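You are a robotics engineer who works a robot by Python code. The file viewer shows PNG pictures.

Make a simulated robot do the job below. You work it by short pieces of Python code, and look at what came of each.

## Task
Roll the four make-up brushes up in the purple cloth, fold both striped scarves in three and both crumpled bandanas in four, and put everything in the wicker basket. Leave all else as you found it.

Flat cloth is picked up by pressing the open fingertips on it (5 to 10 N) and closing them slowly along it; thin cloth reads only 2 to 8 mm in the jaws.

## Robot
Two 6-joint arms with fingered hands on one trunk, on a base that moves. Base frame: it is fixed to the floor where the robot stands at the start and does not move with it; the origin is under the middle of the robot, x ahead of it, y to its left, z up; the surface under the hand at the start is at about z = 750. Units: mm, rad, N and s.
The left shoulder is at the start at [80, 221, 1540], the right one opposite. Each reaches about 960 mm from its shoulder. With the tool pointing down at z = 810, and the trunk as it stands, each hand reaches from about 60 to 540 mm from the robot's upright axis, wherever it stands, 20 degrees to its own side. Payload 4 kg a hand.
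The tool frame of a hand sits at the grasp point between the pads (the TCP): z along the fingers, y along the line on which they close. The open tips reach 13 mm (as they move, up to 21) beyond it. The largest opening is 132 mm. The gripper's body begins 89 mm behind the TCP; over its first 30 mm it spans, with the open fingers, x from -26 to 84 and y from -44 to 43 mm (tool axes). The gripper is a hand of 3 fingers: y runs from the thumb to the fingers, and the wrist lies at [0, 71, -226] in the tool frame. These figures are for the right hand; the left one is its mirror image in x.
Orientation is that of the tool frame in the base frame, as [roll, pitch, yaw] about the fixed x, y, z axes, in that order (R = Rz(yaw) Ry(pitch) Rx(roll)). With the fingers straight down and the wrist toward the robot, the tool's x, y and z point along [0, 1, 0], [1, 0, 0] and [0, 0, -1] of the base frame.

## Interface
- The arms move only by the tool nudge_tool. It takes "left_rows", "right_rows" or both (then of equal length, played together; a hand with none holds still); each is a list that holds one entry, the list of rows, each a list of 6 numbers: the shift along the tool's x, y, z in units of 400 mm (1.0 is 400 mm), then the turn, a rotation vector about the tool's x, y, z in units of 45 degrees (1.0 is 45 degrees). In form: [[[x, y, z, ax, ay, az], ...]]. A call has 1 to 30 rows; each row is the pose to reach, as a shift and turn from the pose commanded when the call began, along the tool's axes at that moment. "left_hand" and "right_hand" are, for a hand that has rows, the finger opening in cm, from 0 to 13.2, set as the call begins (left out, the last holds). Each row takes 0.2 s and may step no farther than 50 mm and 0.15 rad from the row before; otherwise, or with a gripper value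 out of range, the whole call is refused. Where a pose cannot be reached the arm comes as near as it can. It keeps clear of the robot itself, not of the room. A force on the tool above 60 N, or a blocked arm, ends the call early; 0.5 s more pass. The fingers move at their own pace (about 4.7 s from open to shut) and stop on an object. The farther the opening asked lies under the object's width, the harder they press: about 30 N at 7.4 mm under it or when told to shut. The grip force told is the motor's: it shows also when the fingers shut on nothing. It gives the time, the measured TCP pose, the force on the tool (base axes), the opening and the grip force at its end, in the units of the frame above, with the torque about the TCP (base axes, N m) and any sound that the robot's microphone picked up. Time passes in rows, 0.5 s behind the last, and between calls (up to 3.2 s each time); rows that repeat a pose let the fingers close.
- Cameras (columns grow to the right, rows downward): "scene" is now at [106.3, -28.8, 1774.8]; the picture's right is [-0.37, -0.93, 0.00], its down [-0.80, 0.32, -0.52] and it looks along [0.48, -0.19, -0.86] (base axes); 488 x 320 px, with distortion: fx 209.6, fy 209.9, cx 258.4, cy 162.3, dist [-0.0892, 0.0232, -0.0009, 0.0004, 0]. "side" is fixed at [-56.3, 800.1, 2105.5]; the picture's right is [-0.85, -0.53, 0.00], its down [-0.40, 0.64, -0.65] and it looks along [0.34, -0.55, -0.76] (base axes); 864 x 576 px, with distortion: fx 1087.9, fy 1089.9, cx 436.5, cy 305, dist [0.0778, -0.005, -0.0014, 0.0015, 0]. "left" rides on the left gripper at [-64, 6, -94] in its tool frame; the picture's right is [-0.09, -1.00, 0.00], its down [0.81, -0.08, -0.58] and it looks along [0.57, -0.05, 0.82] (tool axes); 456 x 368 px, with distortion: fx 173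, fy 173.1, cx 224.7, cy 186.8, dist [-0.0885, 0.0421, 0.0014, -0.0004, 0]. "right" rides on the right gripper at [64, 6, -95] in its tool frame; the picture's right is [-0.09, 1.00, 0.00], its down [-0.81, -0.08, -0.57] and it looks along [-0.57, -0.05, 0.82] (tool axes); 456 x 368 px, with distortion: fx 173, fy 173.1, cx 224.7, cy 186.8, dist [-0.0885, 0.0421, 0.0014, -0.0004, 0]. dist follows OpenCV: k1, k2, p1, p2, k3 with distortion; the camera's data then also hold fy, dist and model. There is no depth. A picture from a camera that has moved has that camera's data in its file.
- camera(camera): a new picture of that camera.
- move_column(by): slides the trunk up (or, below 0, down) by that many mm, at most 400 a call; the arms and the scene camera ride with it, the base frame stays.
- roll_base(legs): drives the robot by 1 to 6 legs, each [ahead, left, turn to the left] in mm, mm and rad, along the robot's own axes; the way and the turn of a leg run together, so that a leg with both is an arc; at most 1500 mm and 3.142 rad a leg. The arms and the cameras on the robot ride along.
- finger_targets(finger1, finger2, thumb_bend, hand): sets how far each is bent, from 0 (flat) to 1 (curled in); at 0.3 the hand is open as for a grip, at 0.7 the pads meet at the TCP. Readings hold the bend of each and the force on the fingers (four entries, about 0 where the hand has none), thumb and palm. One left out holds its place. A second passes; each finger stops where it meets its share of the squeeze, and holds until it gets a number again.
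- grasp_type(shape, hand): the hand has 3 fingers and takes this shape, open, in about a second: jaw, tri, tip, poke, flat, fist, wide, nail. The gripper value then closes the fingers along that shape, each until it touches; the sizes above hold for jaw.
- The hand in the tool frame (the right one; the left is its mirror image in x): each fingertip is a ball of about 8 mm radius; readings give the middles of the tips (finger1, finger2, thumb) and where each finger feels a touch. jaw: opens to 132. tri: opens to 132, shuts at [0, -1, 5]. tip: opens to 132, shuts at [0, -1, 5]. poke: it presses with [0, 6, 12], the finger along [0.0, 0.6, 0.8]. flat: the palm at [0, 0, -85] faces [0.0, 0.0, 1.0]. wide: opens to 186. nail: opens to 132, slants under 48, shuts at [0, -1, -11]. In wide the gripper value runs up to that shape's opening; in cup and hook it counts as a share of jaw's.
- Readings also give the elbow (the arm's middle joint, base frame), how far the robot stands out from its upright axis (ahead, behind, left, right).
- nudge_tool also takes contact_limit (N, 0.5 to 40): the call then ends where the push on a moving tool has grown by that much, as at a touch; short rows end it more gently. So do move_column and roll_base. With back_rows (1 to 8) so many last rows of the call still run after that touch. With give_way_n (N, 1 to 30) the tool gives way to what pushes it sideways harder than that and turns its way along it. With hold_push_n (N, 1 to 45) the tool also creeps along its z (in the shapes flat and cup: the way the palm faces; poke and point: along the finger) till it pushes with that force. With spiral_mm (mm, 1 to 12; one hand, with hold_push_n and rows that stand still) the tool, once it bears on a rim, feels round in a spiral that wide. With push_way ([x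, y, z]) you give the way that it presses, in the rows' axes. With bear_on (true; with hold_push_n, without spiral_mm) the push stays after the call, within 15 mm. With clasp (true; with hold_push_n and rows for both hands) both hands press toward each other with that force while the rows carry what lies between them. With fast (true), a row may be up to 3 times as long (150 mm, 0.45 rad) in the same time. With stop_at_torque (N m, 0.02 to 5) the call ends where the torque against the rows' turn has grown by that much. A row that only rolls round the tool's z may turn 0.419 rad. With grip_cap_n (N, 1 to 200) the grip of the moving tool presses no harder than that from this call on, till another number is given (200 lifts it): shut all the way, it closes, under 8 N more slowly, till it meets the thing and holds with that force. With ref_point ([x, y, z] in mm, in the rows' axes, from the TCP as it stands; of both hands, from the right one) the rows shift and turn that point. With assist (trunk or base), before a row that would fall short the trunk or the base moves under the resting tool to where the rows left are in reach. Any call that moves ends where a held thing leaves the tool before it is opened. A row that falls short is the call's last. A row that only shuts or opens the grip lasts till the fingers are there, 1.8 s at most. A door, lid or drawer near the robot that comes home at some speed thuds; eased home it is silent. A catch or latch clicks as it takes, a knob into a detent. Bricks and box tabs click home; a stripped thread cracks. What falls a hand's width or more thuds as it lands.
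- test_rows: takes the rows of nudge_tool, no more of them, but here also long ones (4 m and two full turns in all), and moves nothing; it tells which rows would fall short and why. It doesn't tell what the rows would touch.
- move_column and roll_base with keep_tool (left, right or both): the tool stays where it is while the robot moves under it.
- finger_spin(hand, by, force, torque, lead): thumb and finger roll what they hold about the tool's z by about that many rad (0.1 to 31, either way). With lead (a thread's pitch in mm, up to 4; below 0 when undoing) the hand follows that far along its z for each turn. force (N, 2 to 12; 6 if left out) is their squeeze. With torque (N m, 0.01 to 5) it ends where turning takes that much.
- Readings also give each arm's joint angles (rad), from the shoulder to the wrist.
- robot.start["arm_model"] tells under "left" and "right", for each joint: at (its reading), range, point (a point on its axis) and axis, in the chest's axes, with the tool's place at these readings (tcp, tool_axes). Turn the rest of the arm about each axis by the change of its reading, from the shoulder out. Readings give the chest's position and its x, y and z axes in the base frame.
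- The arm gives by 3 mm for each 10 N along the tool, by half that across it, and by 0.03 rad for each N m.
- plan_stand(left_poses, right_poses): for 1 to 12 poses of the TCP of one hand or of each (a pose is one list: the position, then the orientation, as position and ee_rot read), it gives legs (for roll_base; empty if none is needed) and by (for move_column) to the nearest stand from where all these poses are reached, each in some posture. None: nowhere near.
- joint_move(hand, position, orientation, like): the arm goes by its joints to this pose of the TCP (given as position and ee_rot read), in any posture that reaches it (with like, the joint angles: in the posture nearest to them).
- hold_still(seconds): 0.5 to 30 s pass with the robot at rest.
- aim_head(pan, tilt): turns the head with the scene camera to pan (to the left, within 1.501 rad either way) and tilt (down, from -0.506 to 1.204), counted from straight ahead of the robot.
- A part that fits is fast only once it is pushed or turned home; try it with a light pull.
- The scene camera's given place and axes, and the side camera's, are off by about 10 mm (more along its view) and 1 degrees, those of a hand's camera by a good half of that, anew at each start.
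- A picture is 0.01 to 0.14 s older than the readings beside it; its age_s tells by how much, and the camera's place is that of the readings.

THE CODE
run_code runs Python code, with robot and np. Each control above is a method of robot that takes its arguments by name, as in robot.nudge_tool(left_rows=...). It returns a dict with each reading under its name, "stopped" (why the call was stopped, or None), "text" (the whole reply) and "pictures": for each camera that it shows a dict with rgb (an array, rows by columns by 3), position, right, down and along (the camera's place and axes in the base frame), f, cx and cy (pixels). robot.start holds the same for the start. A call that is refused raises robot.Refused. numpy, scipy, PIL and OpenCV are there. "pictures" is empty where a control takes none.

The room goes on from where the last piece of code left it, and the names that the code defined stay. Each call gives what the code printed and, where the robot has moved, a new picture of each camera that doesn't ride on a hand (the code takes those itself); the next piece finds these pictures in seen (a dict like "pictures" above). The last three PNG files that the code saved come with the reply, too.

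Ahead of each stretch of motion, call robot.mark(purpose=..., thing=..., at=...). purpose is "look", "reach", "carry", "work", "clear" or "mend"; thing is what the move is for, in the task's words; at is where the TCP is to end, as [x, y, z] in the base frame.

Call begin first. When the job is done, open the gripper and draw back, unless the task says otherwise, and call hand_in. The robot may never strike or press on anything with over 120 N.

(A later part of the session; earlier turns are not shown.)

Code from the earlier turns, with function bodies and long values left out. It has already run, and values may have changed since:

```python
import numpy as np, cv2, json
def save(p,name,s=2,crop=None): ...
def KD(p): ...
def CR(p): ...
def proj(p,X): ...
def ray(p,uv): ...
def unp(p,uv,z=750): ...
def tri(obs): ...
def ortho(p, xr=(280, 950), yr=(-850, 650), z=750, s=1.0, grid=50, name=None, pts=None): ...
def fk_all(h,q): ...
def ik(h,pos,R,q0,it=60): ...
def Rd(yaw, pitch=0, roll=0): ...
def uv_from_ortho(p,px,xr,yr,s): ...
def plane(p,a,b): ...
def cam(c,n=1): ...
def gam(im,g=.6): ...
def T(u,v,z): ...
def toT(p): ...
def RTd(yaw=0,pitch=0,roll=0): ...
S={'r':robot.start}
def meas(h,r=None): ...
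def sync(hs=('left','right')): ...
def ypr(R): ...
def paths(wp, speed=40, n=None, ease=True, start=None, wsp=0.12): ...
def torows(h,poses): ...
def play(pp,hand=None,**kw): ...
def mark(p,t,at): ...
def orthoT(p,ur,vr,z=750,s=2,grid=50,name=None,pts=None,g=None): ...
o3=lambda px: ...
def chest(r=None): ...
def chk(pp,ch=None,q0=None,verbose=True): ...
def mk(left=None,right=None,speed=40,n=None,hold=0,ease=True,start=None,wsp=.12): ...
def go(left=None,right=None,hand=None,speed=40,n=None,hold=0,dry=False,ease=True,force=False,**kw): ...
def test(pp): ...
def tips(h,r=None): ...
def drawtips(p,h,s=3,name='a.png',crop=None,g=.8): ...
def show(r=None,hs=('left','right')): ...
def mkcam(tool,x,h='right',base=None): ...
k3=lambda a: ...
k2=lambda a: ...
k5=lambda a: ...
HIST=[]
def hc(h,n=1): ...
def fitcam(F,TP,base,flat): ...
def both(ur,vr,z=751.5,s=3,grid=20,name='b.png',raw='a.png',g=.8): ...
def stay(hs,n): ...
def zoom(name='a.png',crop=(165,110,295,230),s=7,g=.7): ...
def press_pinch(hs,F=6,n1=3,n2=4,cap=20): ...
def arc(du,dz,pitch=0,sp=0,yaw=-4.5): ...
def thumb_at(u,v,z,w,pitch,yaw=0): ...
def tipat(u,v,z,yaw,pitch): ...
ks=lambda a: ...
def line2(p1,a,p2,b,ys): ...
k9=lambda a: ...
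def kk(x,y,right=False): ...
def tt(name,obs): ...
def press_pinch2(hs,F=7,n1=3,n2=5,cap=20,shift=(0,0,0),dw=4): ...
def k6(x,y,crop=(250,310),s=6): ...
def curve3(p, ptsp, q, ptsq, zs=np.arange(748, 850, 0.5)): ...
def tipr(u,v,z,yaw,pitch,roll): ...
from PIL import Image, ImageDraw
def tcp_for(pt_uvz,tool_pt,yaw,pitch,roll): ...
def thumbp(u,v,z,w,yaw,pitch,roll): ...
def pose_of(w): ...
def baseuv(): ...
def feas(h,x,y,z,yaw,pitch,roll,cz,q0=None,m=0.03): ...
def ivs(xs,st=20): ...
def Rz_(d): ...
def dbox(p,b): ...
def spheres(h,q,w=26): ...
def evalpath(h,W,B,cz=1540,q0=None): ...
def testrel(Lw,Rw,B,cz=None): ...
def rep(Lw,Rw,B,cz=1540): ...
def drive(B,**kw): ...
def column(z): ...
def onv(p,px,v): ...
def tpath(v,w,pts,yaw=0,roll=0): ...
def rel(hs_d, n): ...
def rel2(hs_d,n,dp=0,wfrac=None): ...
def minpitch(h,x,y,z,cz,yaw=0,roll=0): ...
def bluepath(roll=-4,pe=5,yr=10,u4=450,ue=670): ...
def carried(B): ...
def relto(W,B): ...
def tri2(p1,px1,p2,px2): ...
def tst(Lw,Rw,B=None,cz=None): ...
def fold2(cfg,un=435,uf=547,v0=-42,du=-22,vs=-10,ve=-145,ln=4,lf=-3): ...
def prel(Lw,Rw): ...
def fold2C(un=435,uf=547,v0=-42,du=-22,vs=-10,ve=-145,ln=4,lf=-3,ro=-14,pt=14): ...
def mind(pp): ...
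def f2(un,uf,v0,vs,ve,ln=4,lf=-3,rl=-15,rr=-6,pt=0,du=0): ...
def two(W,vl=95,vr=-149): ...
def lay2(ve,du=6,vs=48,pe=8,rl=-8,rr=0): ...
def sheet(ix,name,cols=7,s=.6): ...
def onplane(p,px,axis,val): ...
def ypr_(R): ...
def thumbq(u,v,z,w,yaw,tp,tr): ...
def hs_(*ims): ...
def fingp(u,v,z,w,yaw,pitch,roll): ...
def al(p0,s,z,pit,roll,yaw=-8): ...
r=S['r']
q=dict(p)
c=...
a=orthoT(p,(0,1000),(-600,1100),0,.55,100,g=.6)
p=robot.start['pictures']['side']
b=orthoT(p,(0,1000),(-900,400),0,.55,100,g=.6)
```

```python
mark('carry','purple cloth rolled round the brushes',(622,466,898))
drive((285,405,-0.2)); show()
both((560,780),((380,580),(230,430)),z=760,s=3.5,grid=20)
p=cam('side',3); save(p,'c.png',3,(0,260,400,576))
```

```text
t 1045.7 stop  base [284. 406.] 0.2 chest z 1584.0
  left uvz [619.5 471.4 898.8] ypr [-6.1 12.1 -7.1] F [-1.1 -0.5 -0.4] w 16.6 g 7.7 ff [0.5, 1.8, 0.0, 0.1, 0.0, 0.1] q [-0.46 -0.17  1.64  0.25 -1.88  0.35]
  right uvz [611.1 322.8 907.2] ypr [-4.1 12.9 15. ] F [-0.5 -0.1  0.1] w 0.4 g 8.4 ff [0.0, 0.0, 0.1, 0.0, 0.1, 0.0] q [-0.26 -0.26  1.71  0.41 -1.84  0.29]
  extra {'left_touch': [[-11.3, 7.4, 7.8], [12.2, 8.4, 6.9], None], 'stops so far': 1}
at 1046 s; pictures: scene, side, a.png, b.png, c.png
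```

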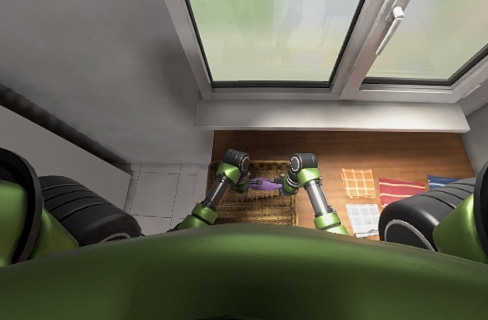

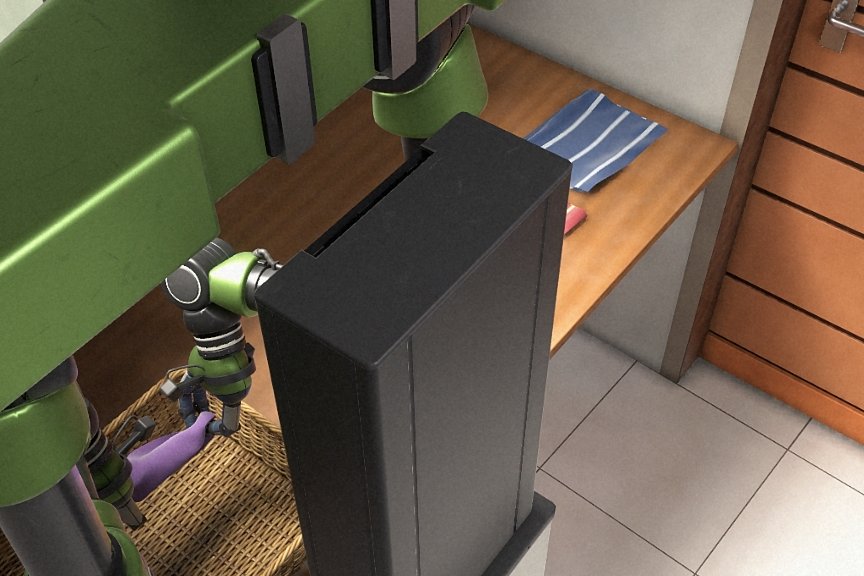

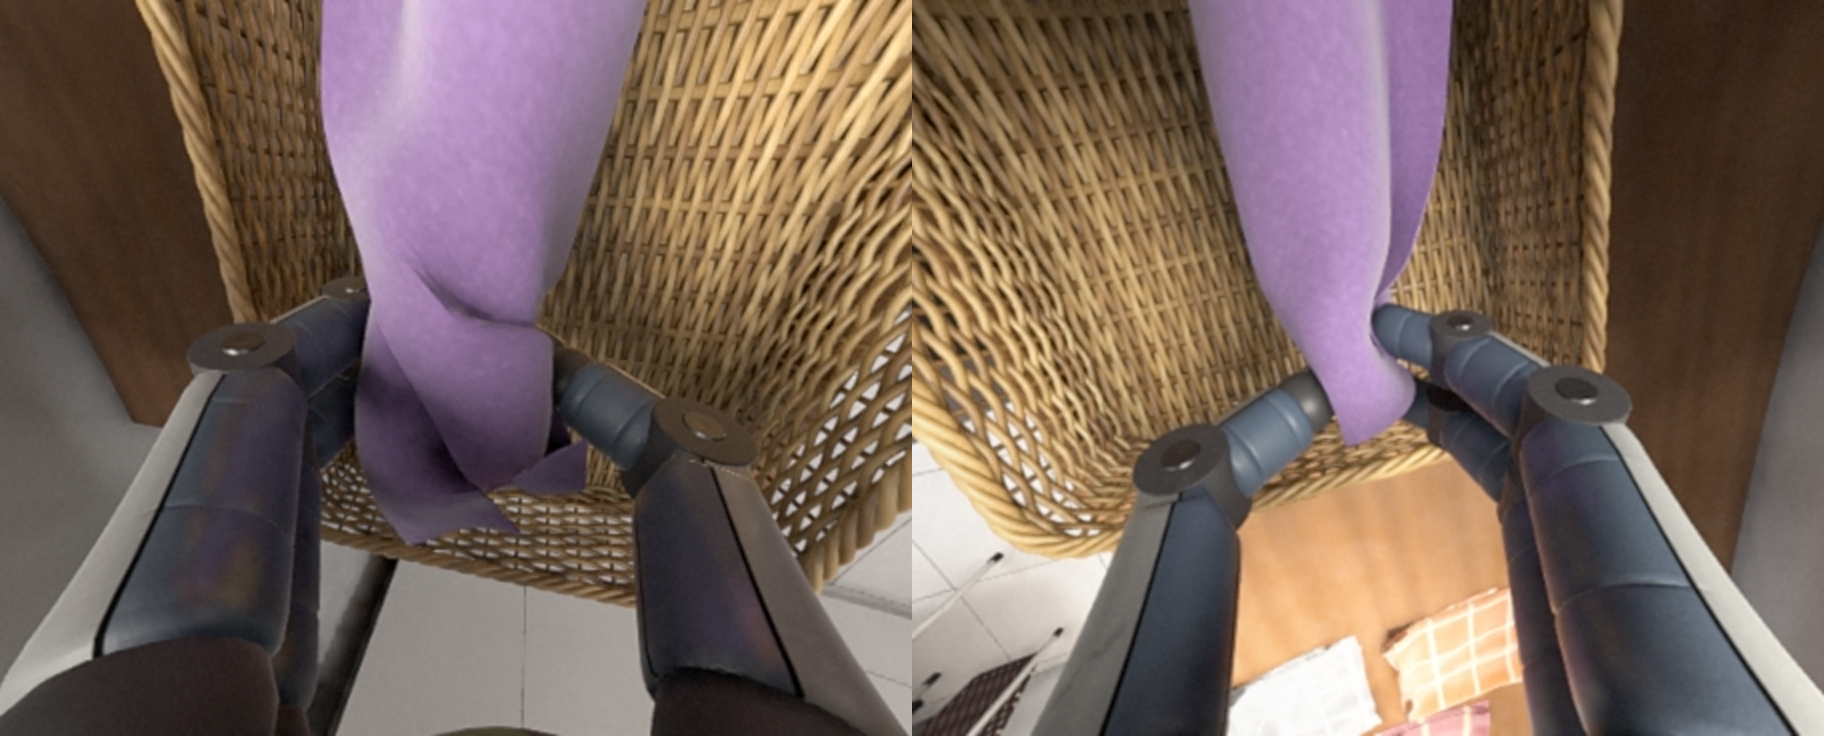

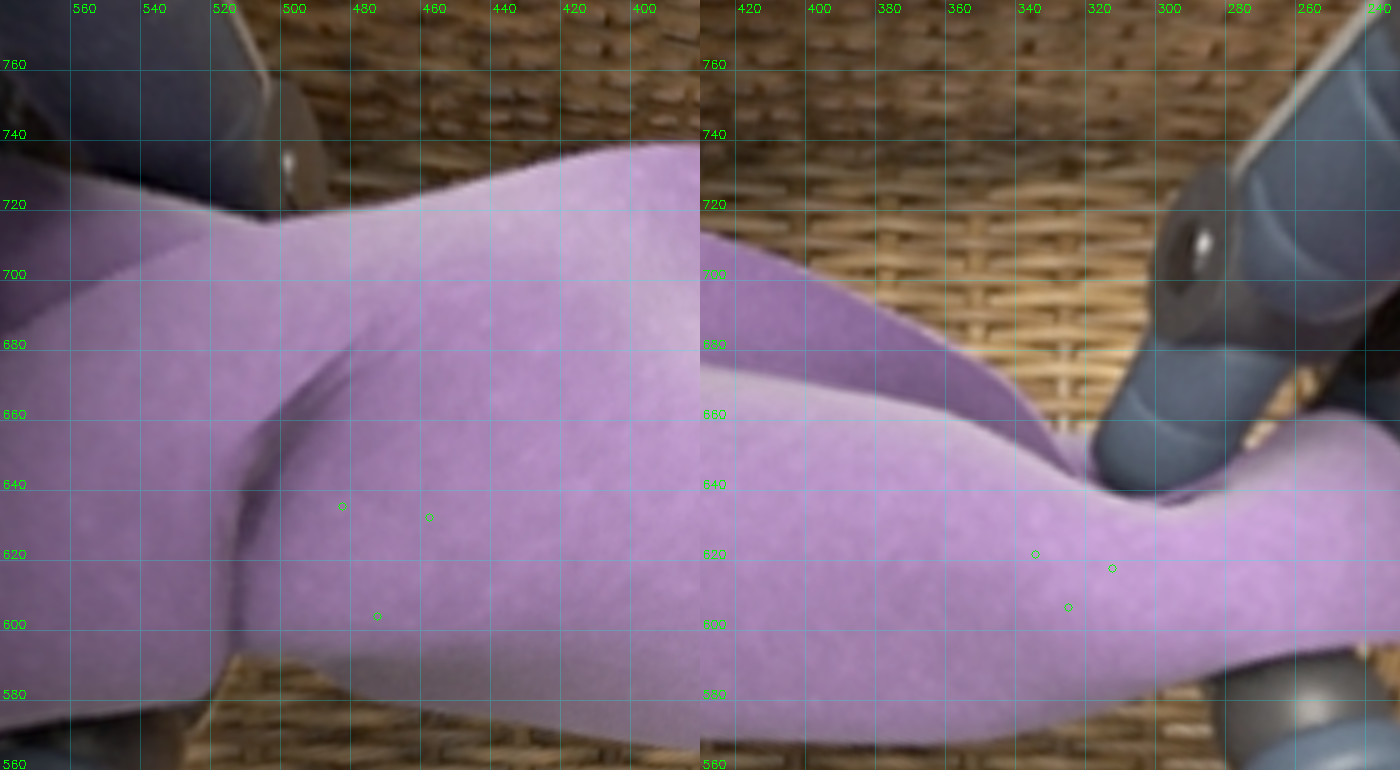

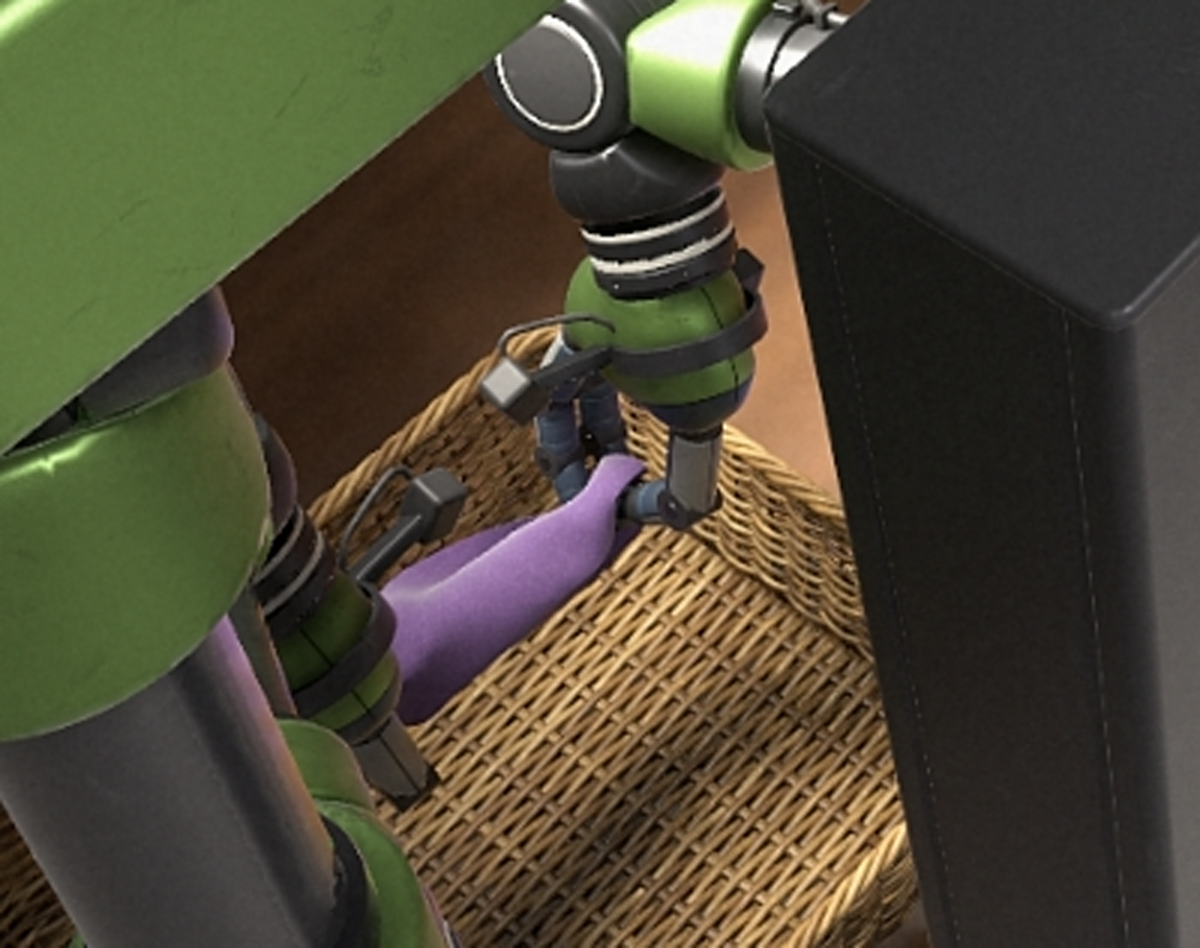

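```python
mark('carry','purple cloth rolled round the brushes',(672,482,773))
Lw=[(662,480,855,-3,12,-7),(672,482,790,-2,11,-7)]
Rw=[(660,331,865,-2,13,14),(672,333.5,802,-1,12,14)]
pp=mk(Lw,Rw,speed=13)
print(len(pp['left']), mind(pp), 'every row' in test(pp)['text'])
play(pp); show()
both((600,780),((400,560),(270,430)),z=765,s=4,grid=20)
p=cam('side',3); save(p,'c.png',3,(0,260,400,576))
```

```text
test 12 rows: ['every row is in reach']
12 [22 22 22 22 21 21 21 21 20 20 21 21] True
t 1048.5 stop  base [284. 406.] 0.2 chest z 1583.9
  left uvz [671.9 481.1 789.9] ypr [-1.7 11.  -6.7] F [-0.8 -1.1  0. ] w 16.6 g 8.4 ff [0.7, 1.8, 0.0, 0.0, 0.0, 0.1] q [-0.35  0.08  1.02  0.24 -1.56  0.22]
  right uvz [671.9 332.6 801.7] ypr [-0.9 11.8 14.3] F [-0.9 -0.1  0.5] w 0.4 g 7.5 ff [0.1, 0.0, 0.0, 0.0, 0.1, 0.0] q [-0.26  0.03  1.1   0.35 -1.57  0.13]
  extra {'left_touch': [[-10.8, 8.0, 7.6], [11.9, 8.1, 7.0], None], 'stops so far': 1}
at 1049 s; pictures: scene, side, a.png, b.png, c.png
```

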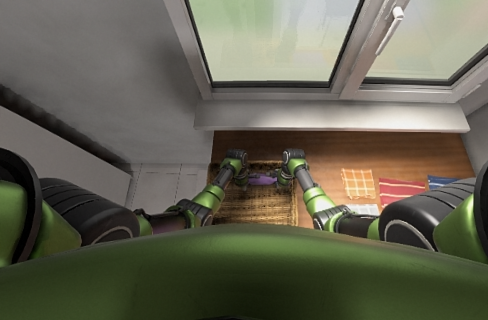

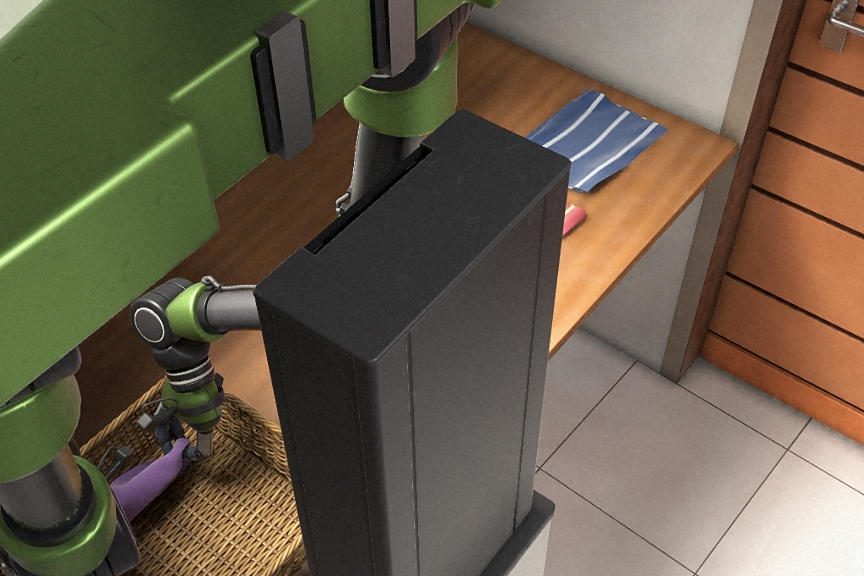

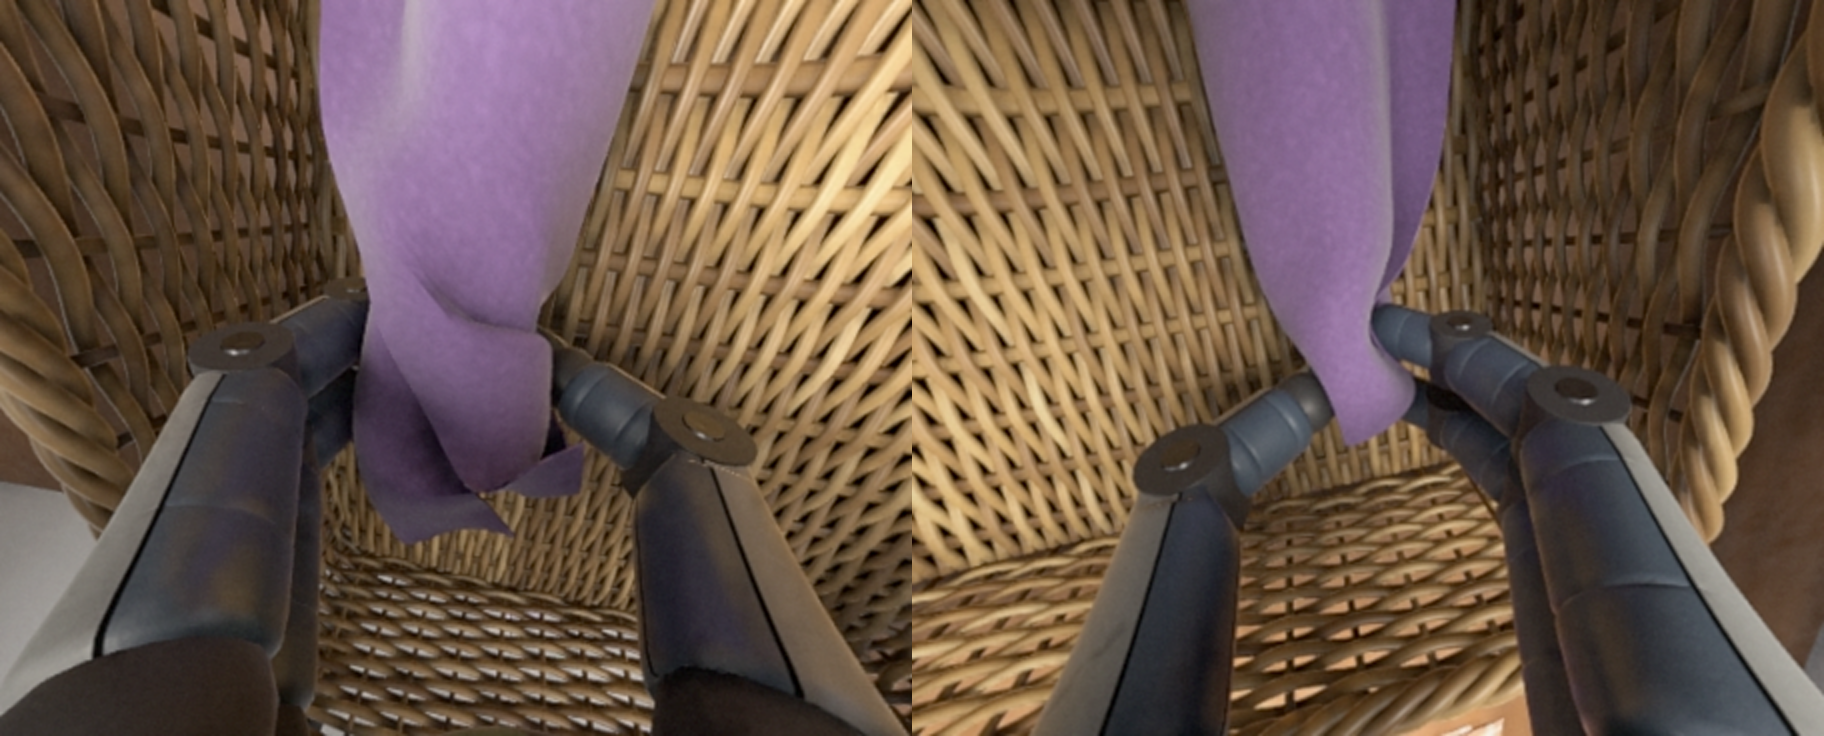

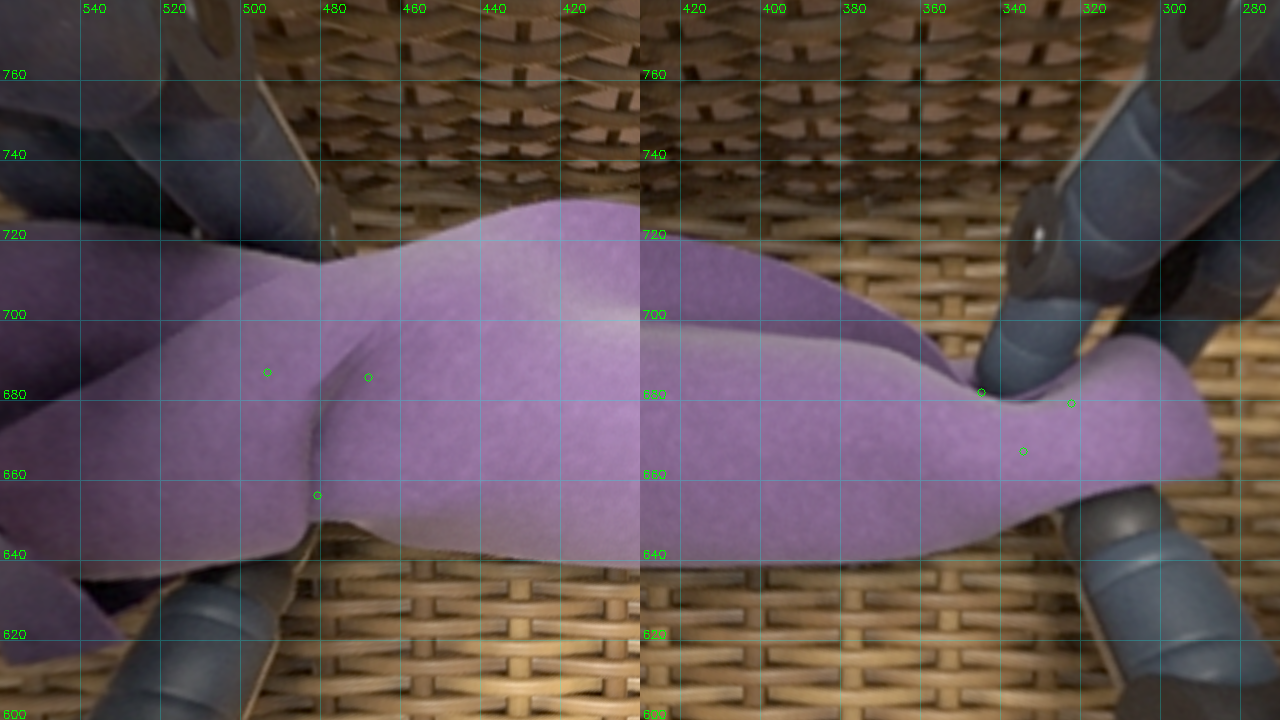

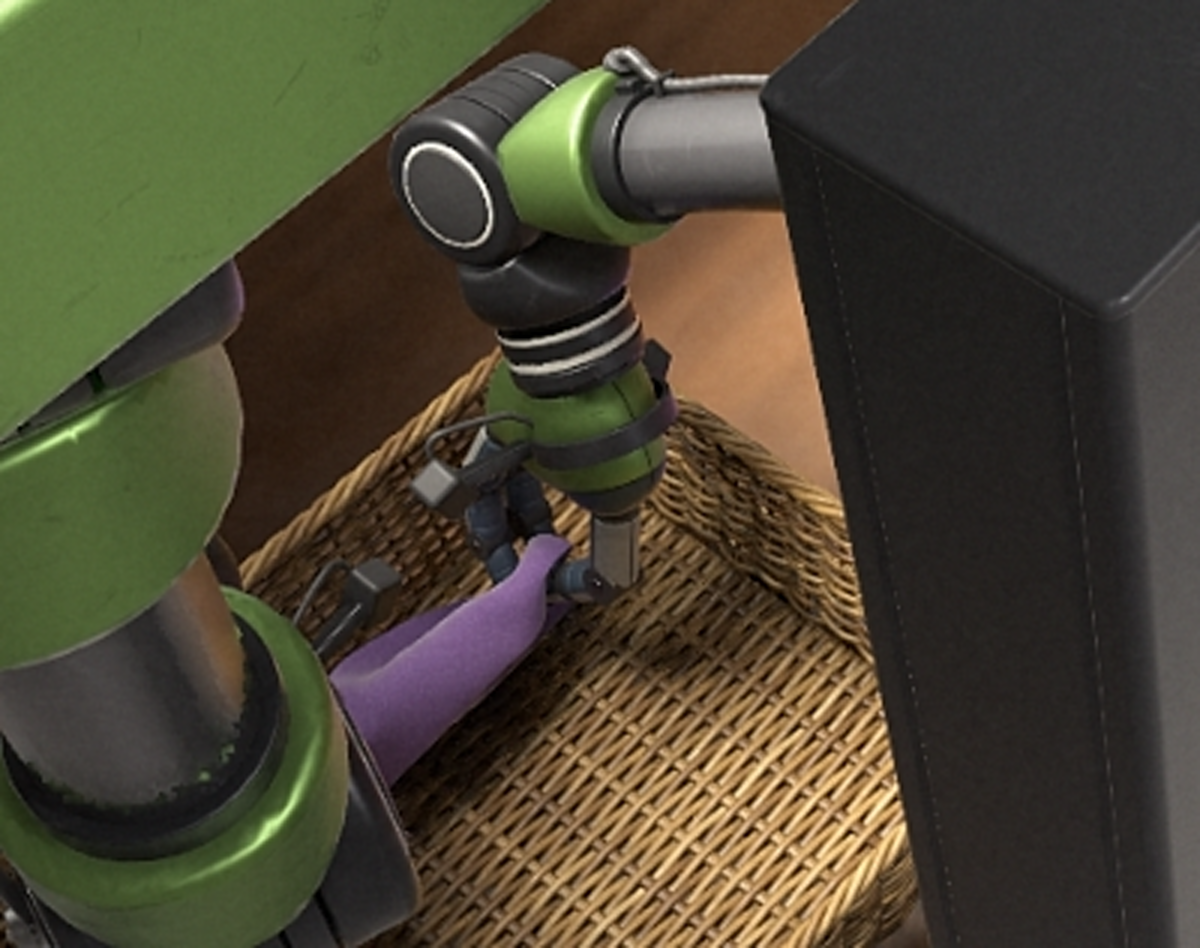

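```python
Lw=[(673,482,769,-2,10,-7)]
Rw=[(673,333.5,785,-1,11,14)]
pp=mk(Lw,Rw,speed=3,ease=False)
print(len(pp['left']), mind(pp))
play(pp,contact_limit=3); show()
both((600,780),((400,560),(270,430)),z=765,s=4,grid=20)
```

```text
8 [21 21 21 21 21 22 22 22]
STOPPED stopped in row 6 (left hand): the force on the tool changed by as much as was asked; the commanded pose now lies on the row's line, as far along as the tool got
t 1050.2 stop stopped in row 6 (left hand): the force on the tool changed by as much as was asked; the commanded pose now li base [284. 406.] 0.2 chest z 1583.9
  left uvz [672.1 481.3 780.9] ypr [-2.2 10.4 -6.8] F [-0.9  0.1  1.5] w 16.6 g 8.2 ff [1.2, 1.1, 0.1, 0.1, 0.0, 0.0] q [-0.35  0.11  0.95  0.24 -1.53  0.21]
  right uvz [672.1 332.4 794.1] ypr [-0.9 11.7 14.3] F [-0.4 -0.  -0.1] w 0.4 g 8.0 ff [0.0, 0.0, 0.1, 0.0, 0.0, 0.0] q [-0.26  0.04  1.06  0.35 -1.54  0.12]
  extra {'left_touch': [[-11.1, 8.2, 7.3], [10.6, 7.2, 7.2], None], 'stops so far': 1}
at 1050 s; pictures: scene, side, a.png, b.png
```

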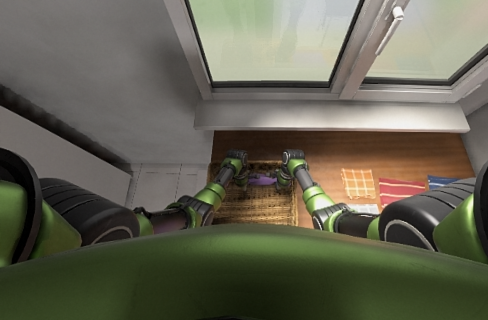

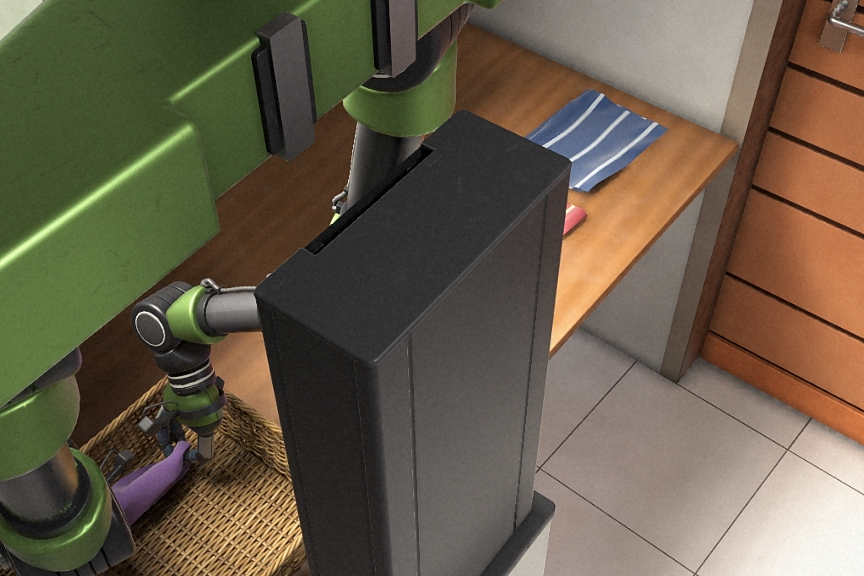

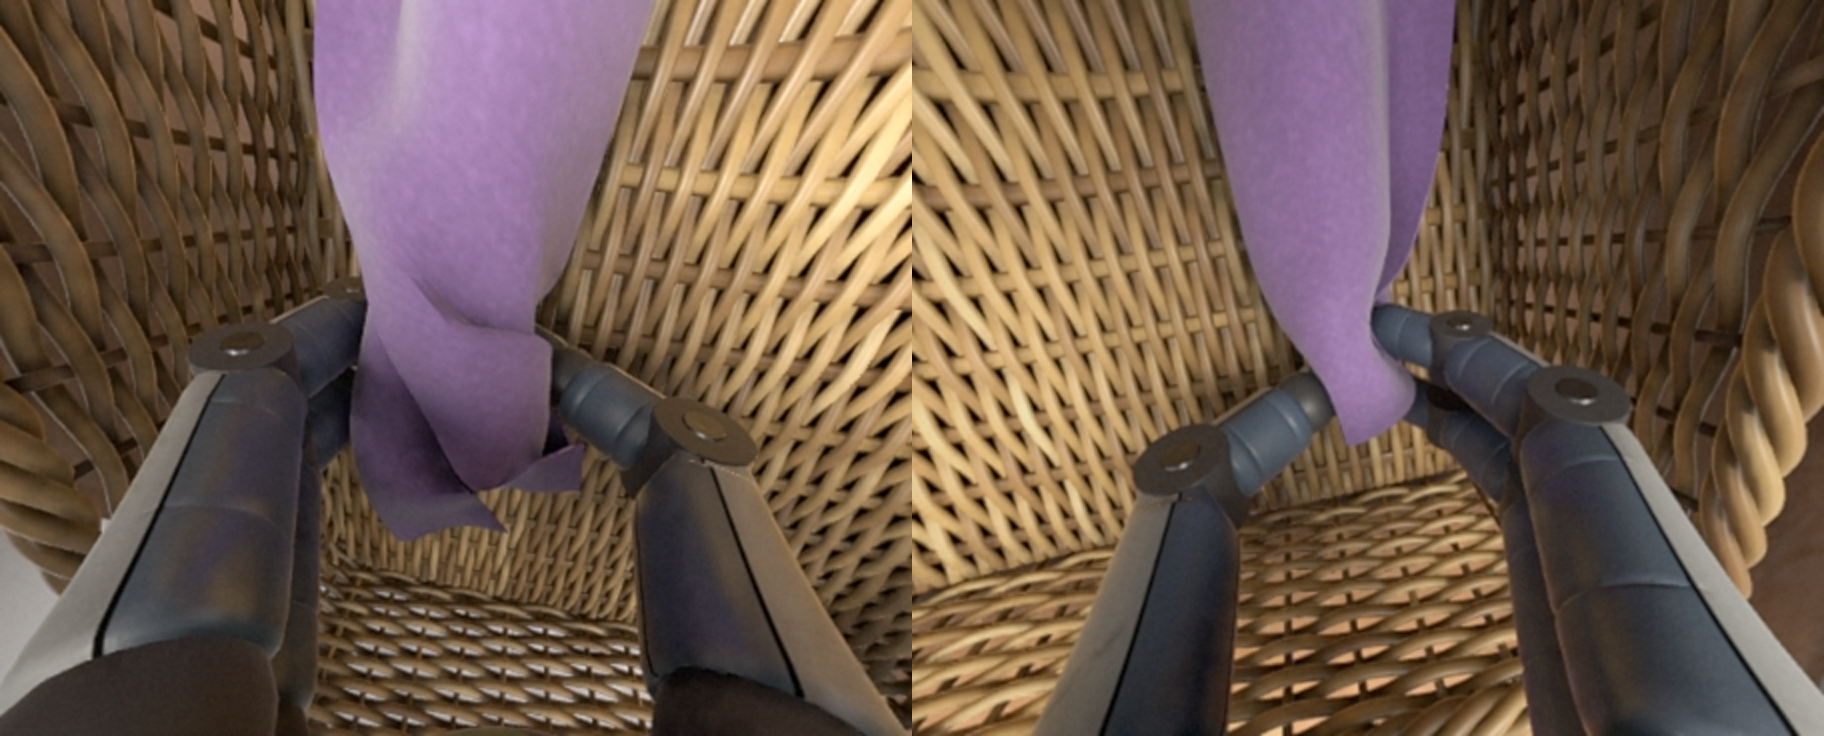

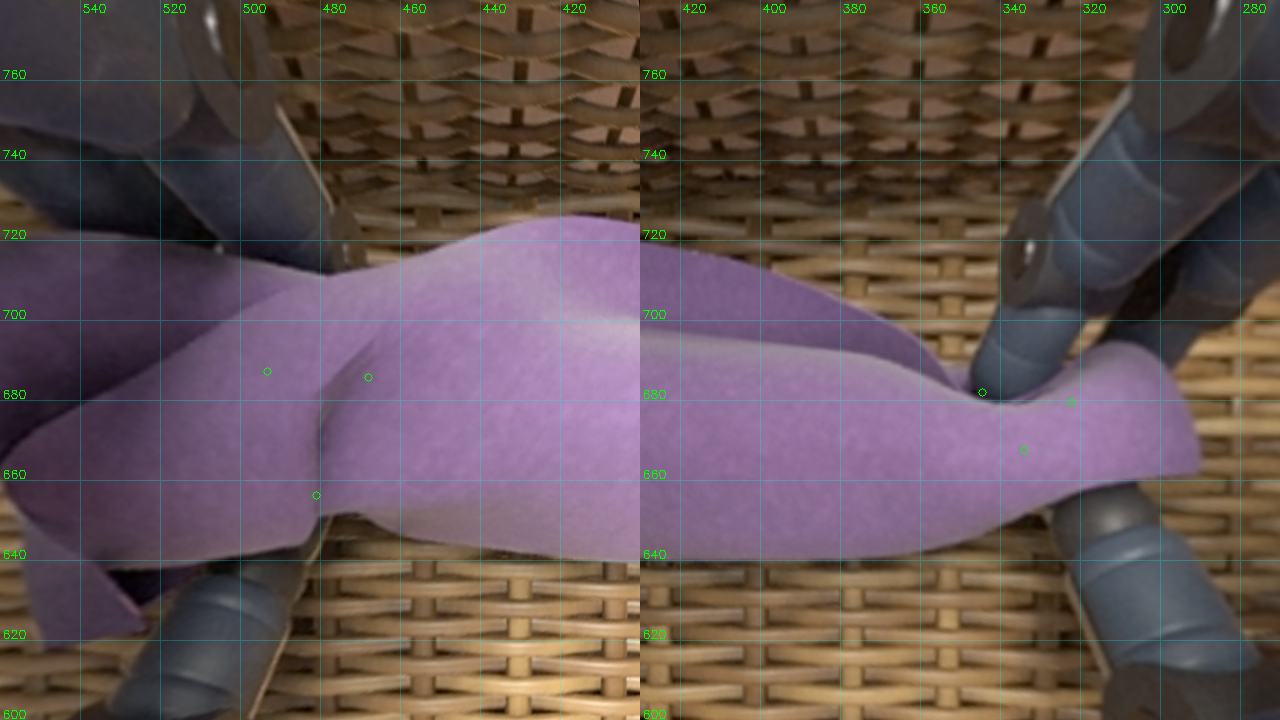

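```python
Lw=[(669,482,786,-2,9,-5)]
Rw=[(669,332,796,-1,10,12)]
pp=mk(Lw,Rw,n=9)
print(len(pp['left']), mind(pp))
mark('clear','purple cloth rolled round the brushes',Lw[-1])
play(pp,hand={'left':62,'right':54}); show()
both((600,780),((400,560),(270,430)),z=780,s=4,grid=20)
p=cam('side',3); save(p,'c.png',4,(40,380,300,576))
```

```text
9 [21 20 20 19 18 17 16 15 15]
t 1052.9 stop  base [284. 406.] 0.2 chest z 1584.0
  left uvz [669.8 481.7 786. ] ypr [-1.8  9.1 -4.9] F [-0.8 -0.2  0. ] w 61.7 g 0.0 ff [0.1, 0.2, 0.1, 0.1, 0.1, 0.0] q [-0.36  0.11  0.96  0.23 -1.57  0.24]
  right uvz [669.2 332.1 796.1] ypr [-1.   9.8 11.9] F [-0.5 -0.4  0. ] w 53.1 g 0.0 ff [0.0, 0.0, 0.0, 0.0, 0.0, 0.0] q [-0.28  0.06  1.05  0.33 -1.58  0.17]
  extra {'stops so far': 1}
at 1053 s; pictures: scene, side, a.png, b.png, c.png
```

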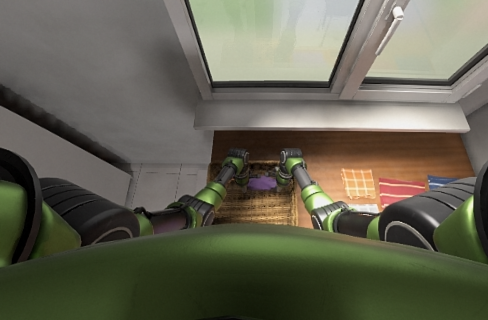

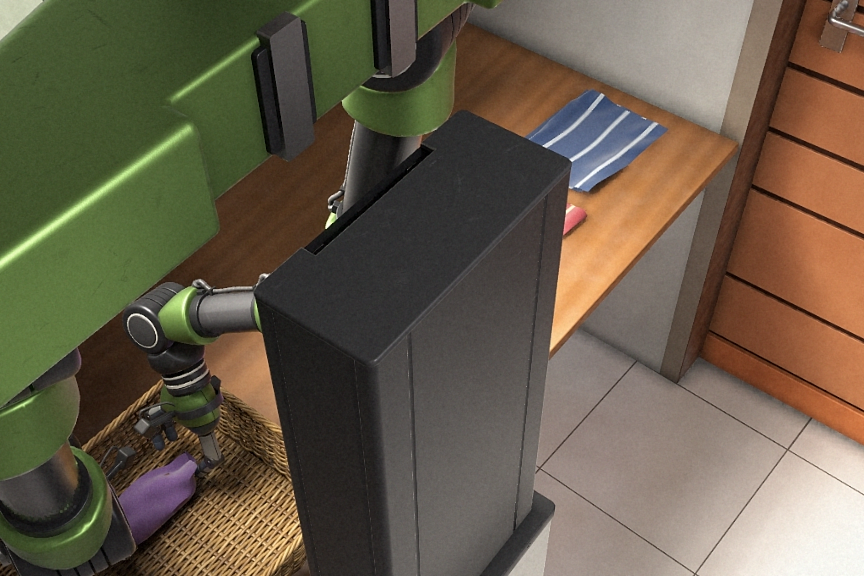

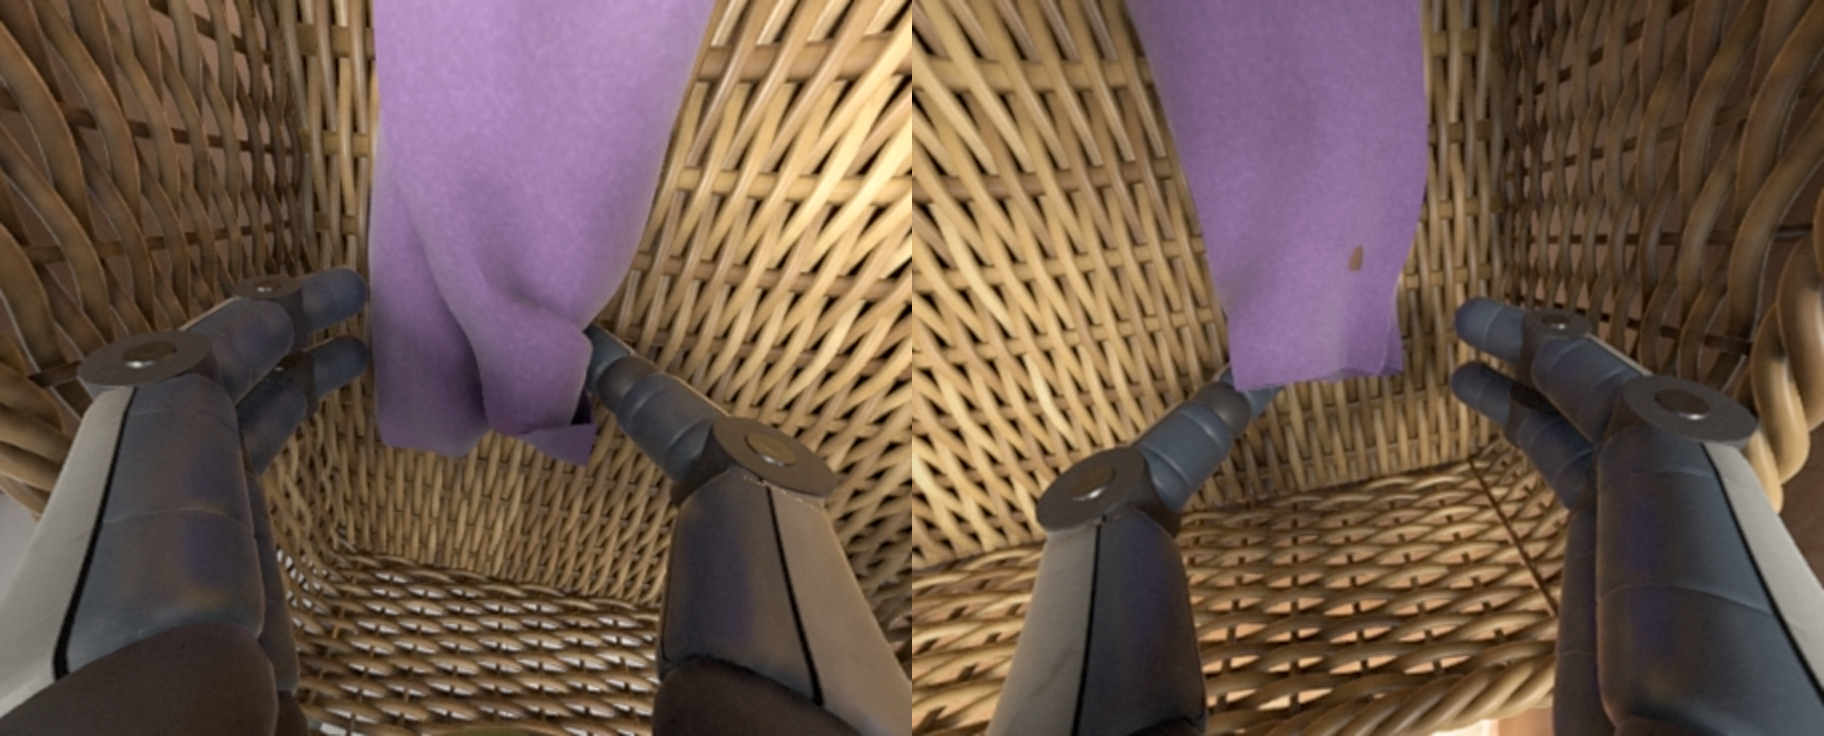

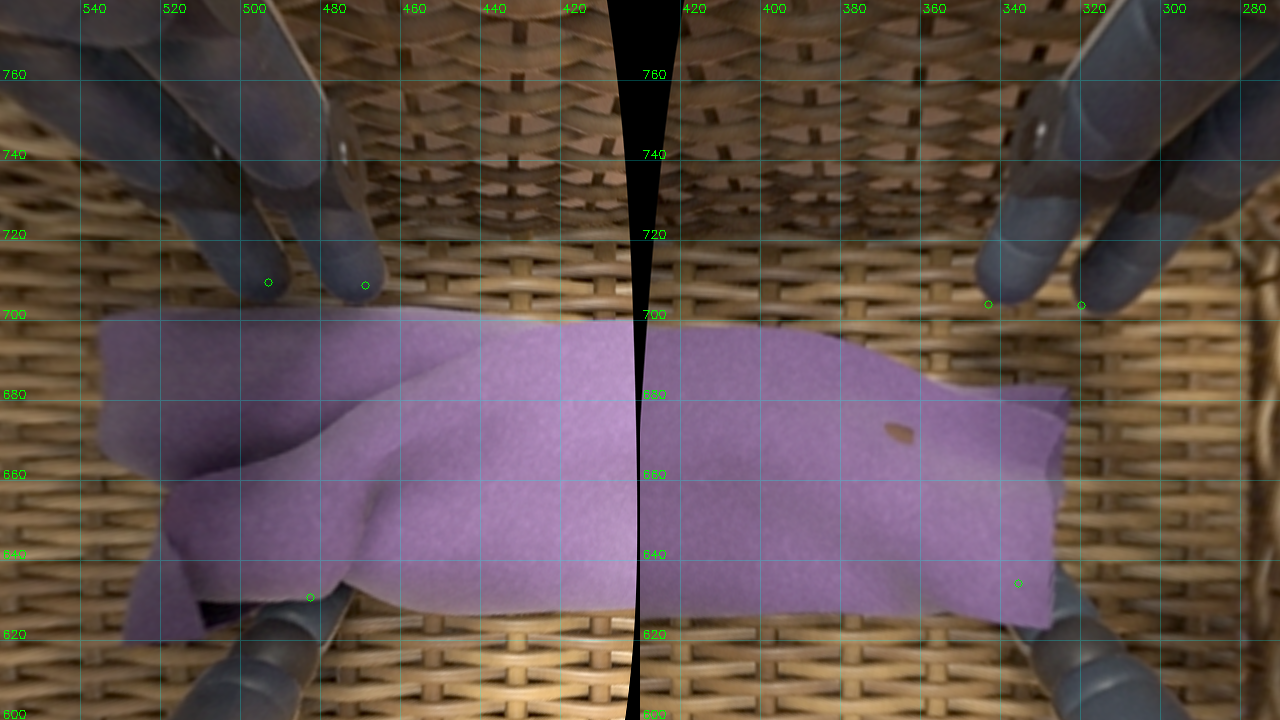

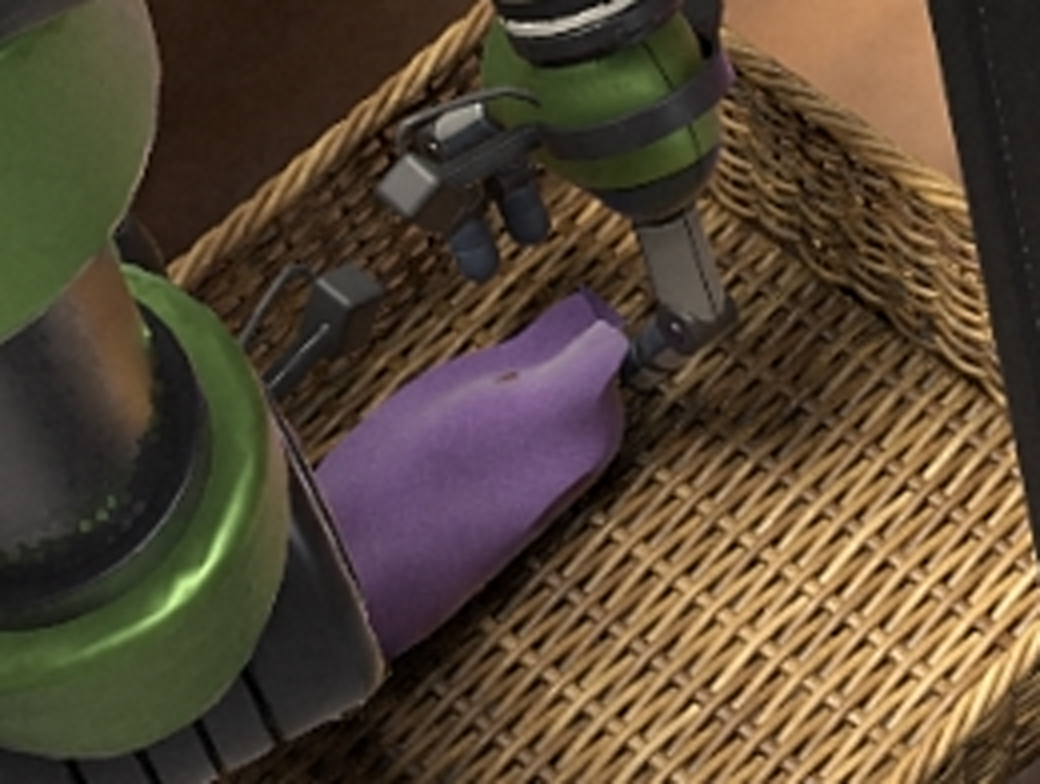

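```python
Lw=[(659,484,788,-2,10,-5),(657,487,800,-2,10,-5),(652,498,850,-1,12,-4)]
Rw=[(653,330,799,-1,11,12),(651,328,810,-1,11,11),(650,322,850,0,12,6)]
pp=mk(Lw,Rw,speed=7)
print(len(pp['left']), mind(pp), 'every row' in test(pp)['text'])
mark('clear','purple cloth rolled round the brushes',Lw[-1])
play(pp,hand={'left':82,'right':70}); show()
both((590,750),((400,580),(270,450)),z=780,s=4,grid=20)
p=cam('side',3); save(p,'c.png',4,(40,380,300,576))
```

```text
test 13 rows: ['every row is in reach']
13 [15 17 19 20 21 22 23 23 24 24 25 25 25] True
t 1056.0 stop  base [284. 406.] 0.2 chest z 1584.0
  left uvz [651.7 498.4 849.9] ypr [-1.2 11.7 -4.5] F [-0.6 -1.  -0.1] w 80.6 g 0.0 ff [0.0, 0.0, 0.0, 0.0, 0.0, 0.0] q [-0.35 -0.08  1.4   0.22 -1.76  0.3 ]
  right uvz [650.1 322.8 850.1] ypr [-0.1 11.6  5.6] F [-1.   0.   0.6] w 69.7 g 0.1 ff [0.0, 0.0, 0.1, 0.0, 0.1, 0.1] q [-0.35 -0.08  1.4   0.26 -1.75  0.32]
  extra {'stops so far': 1}
at 1056 s; pictures: scene, side, a.png, b.png, c.png
```

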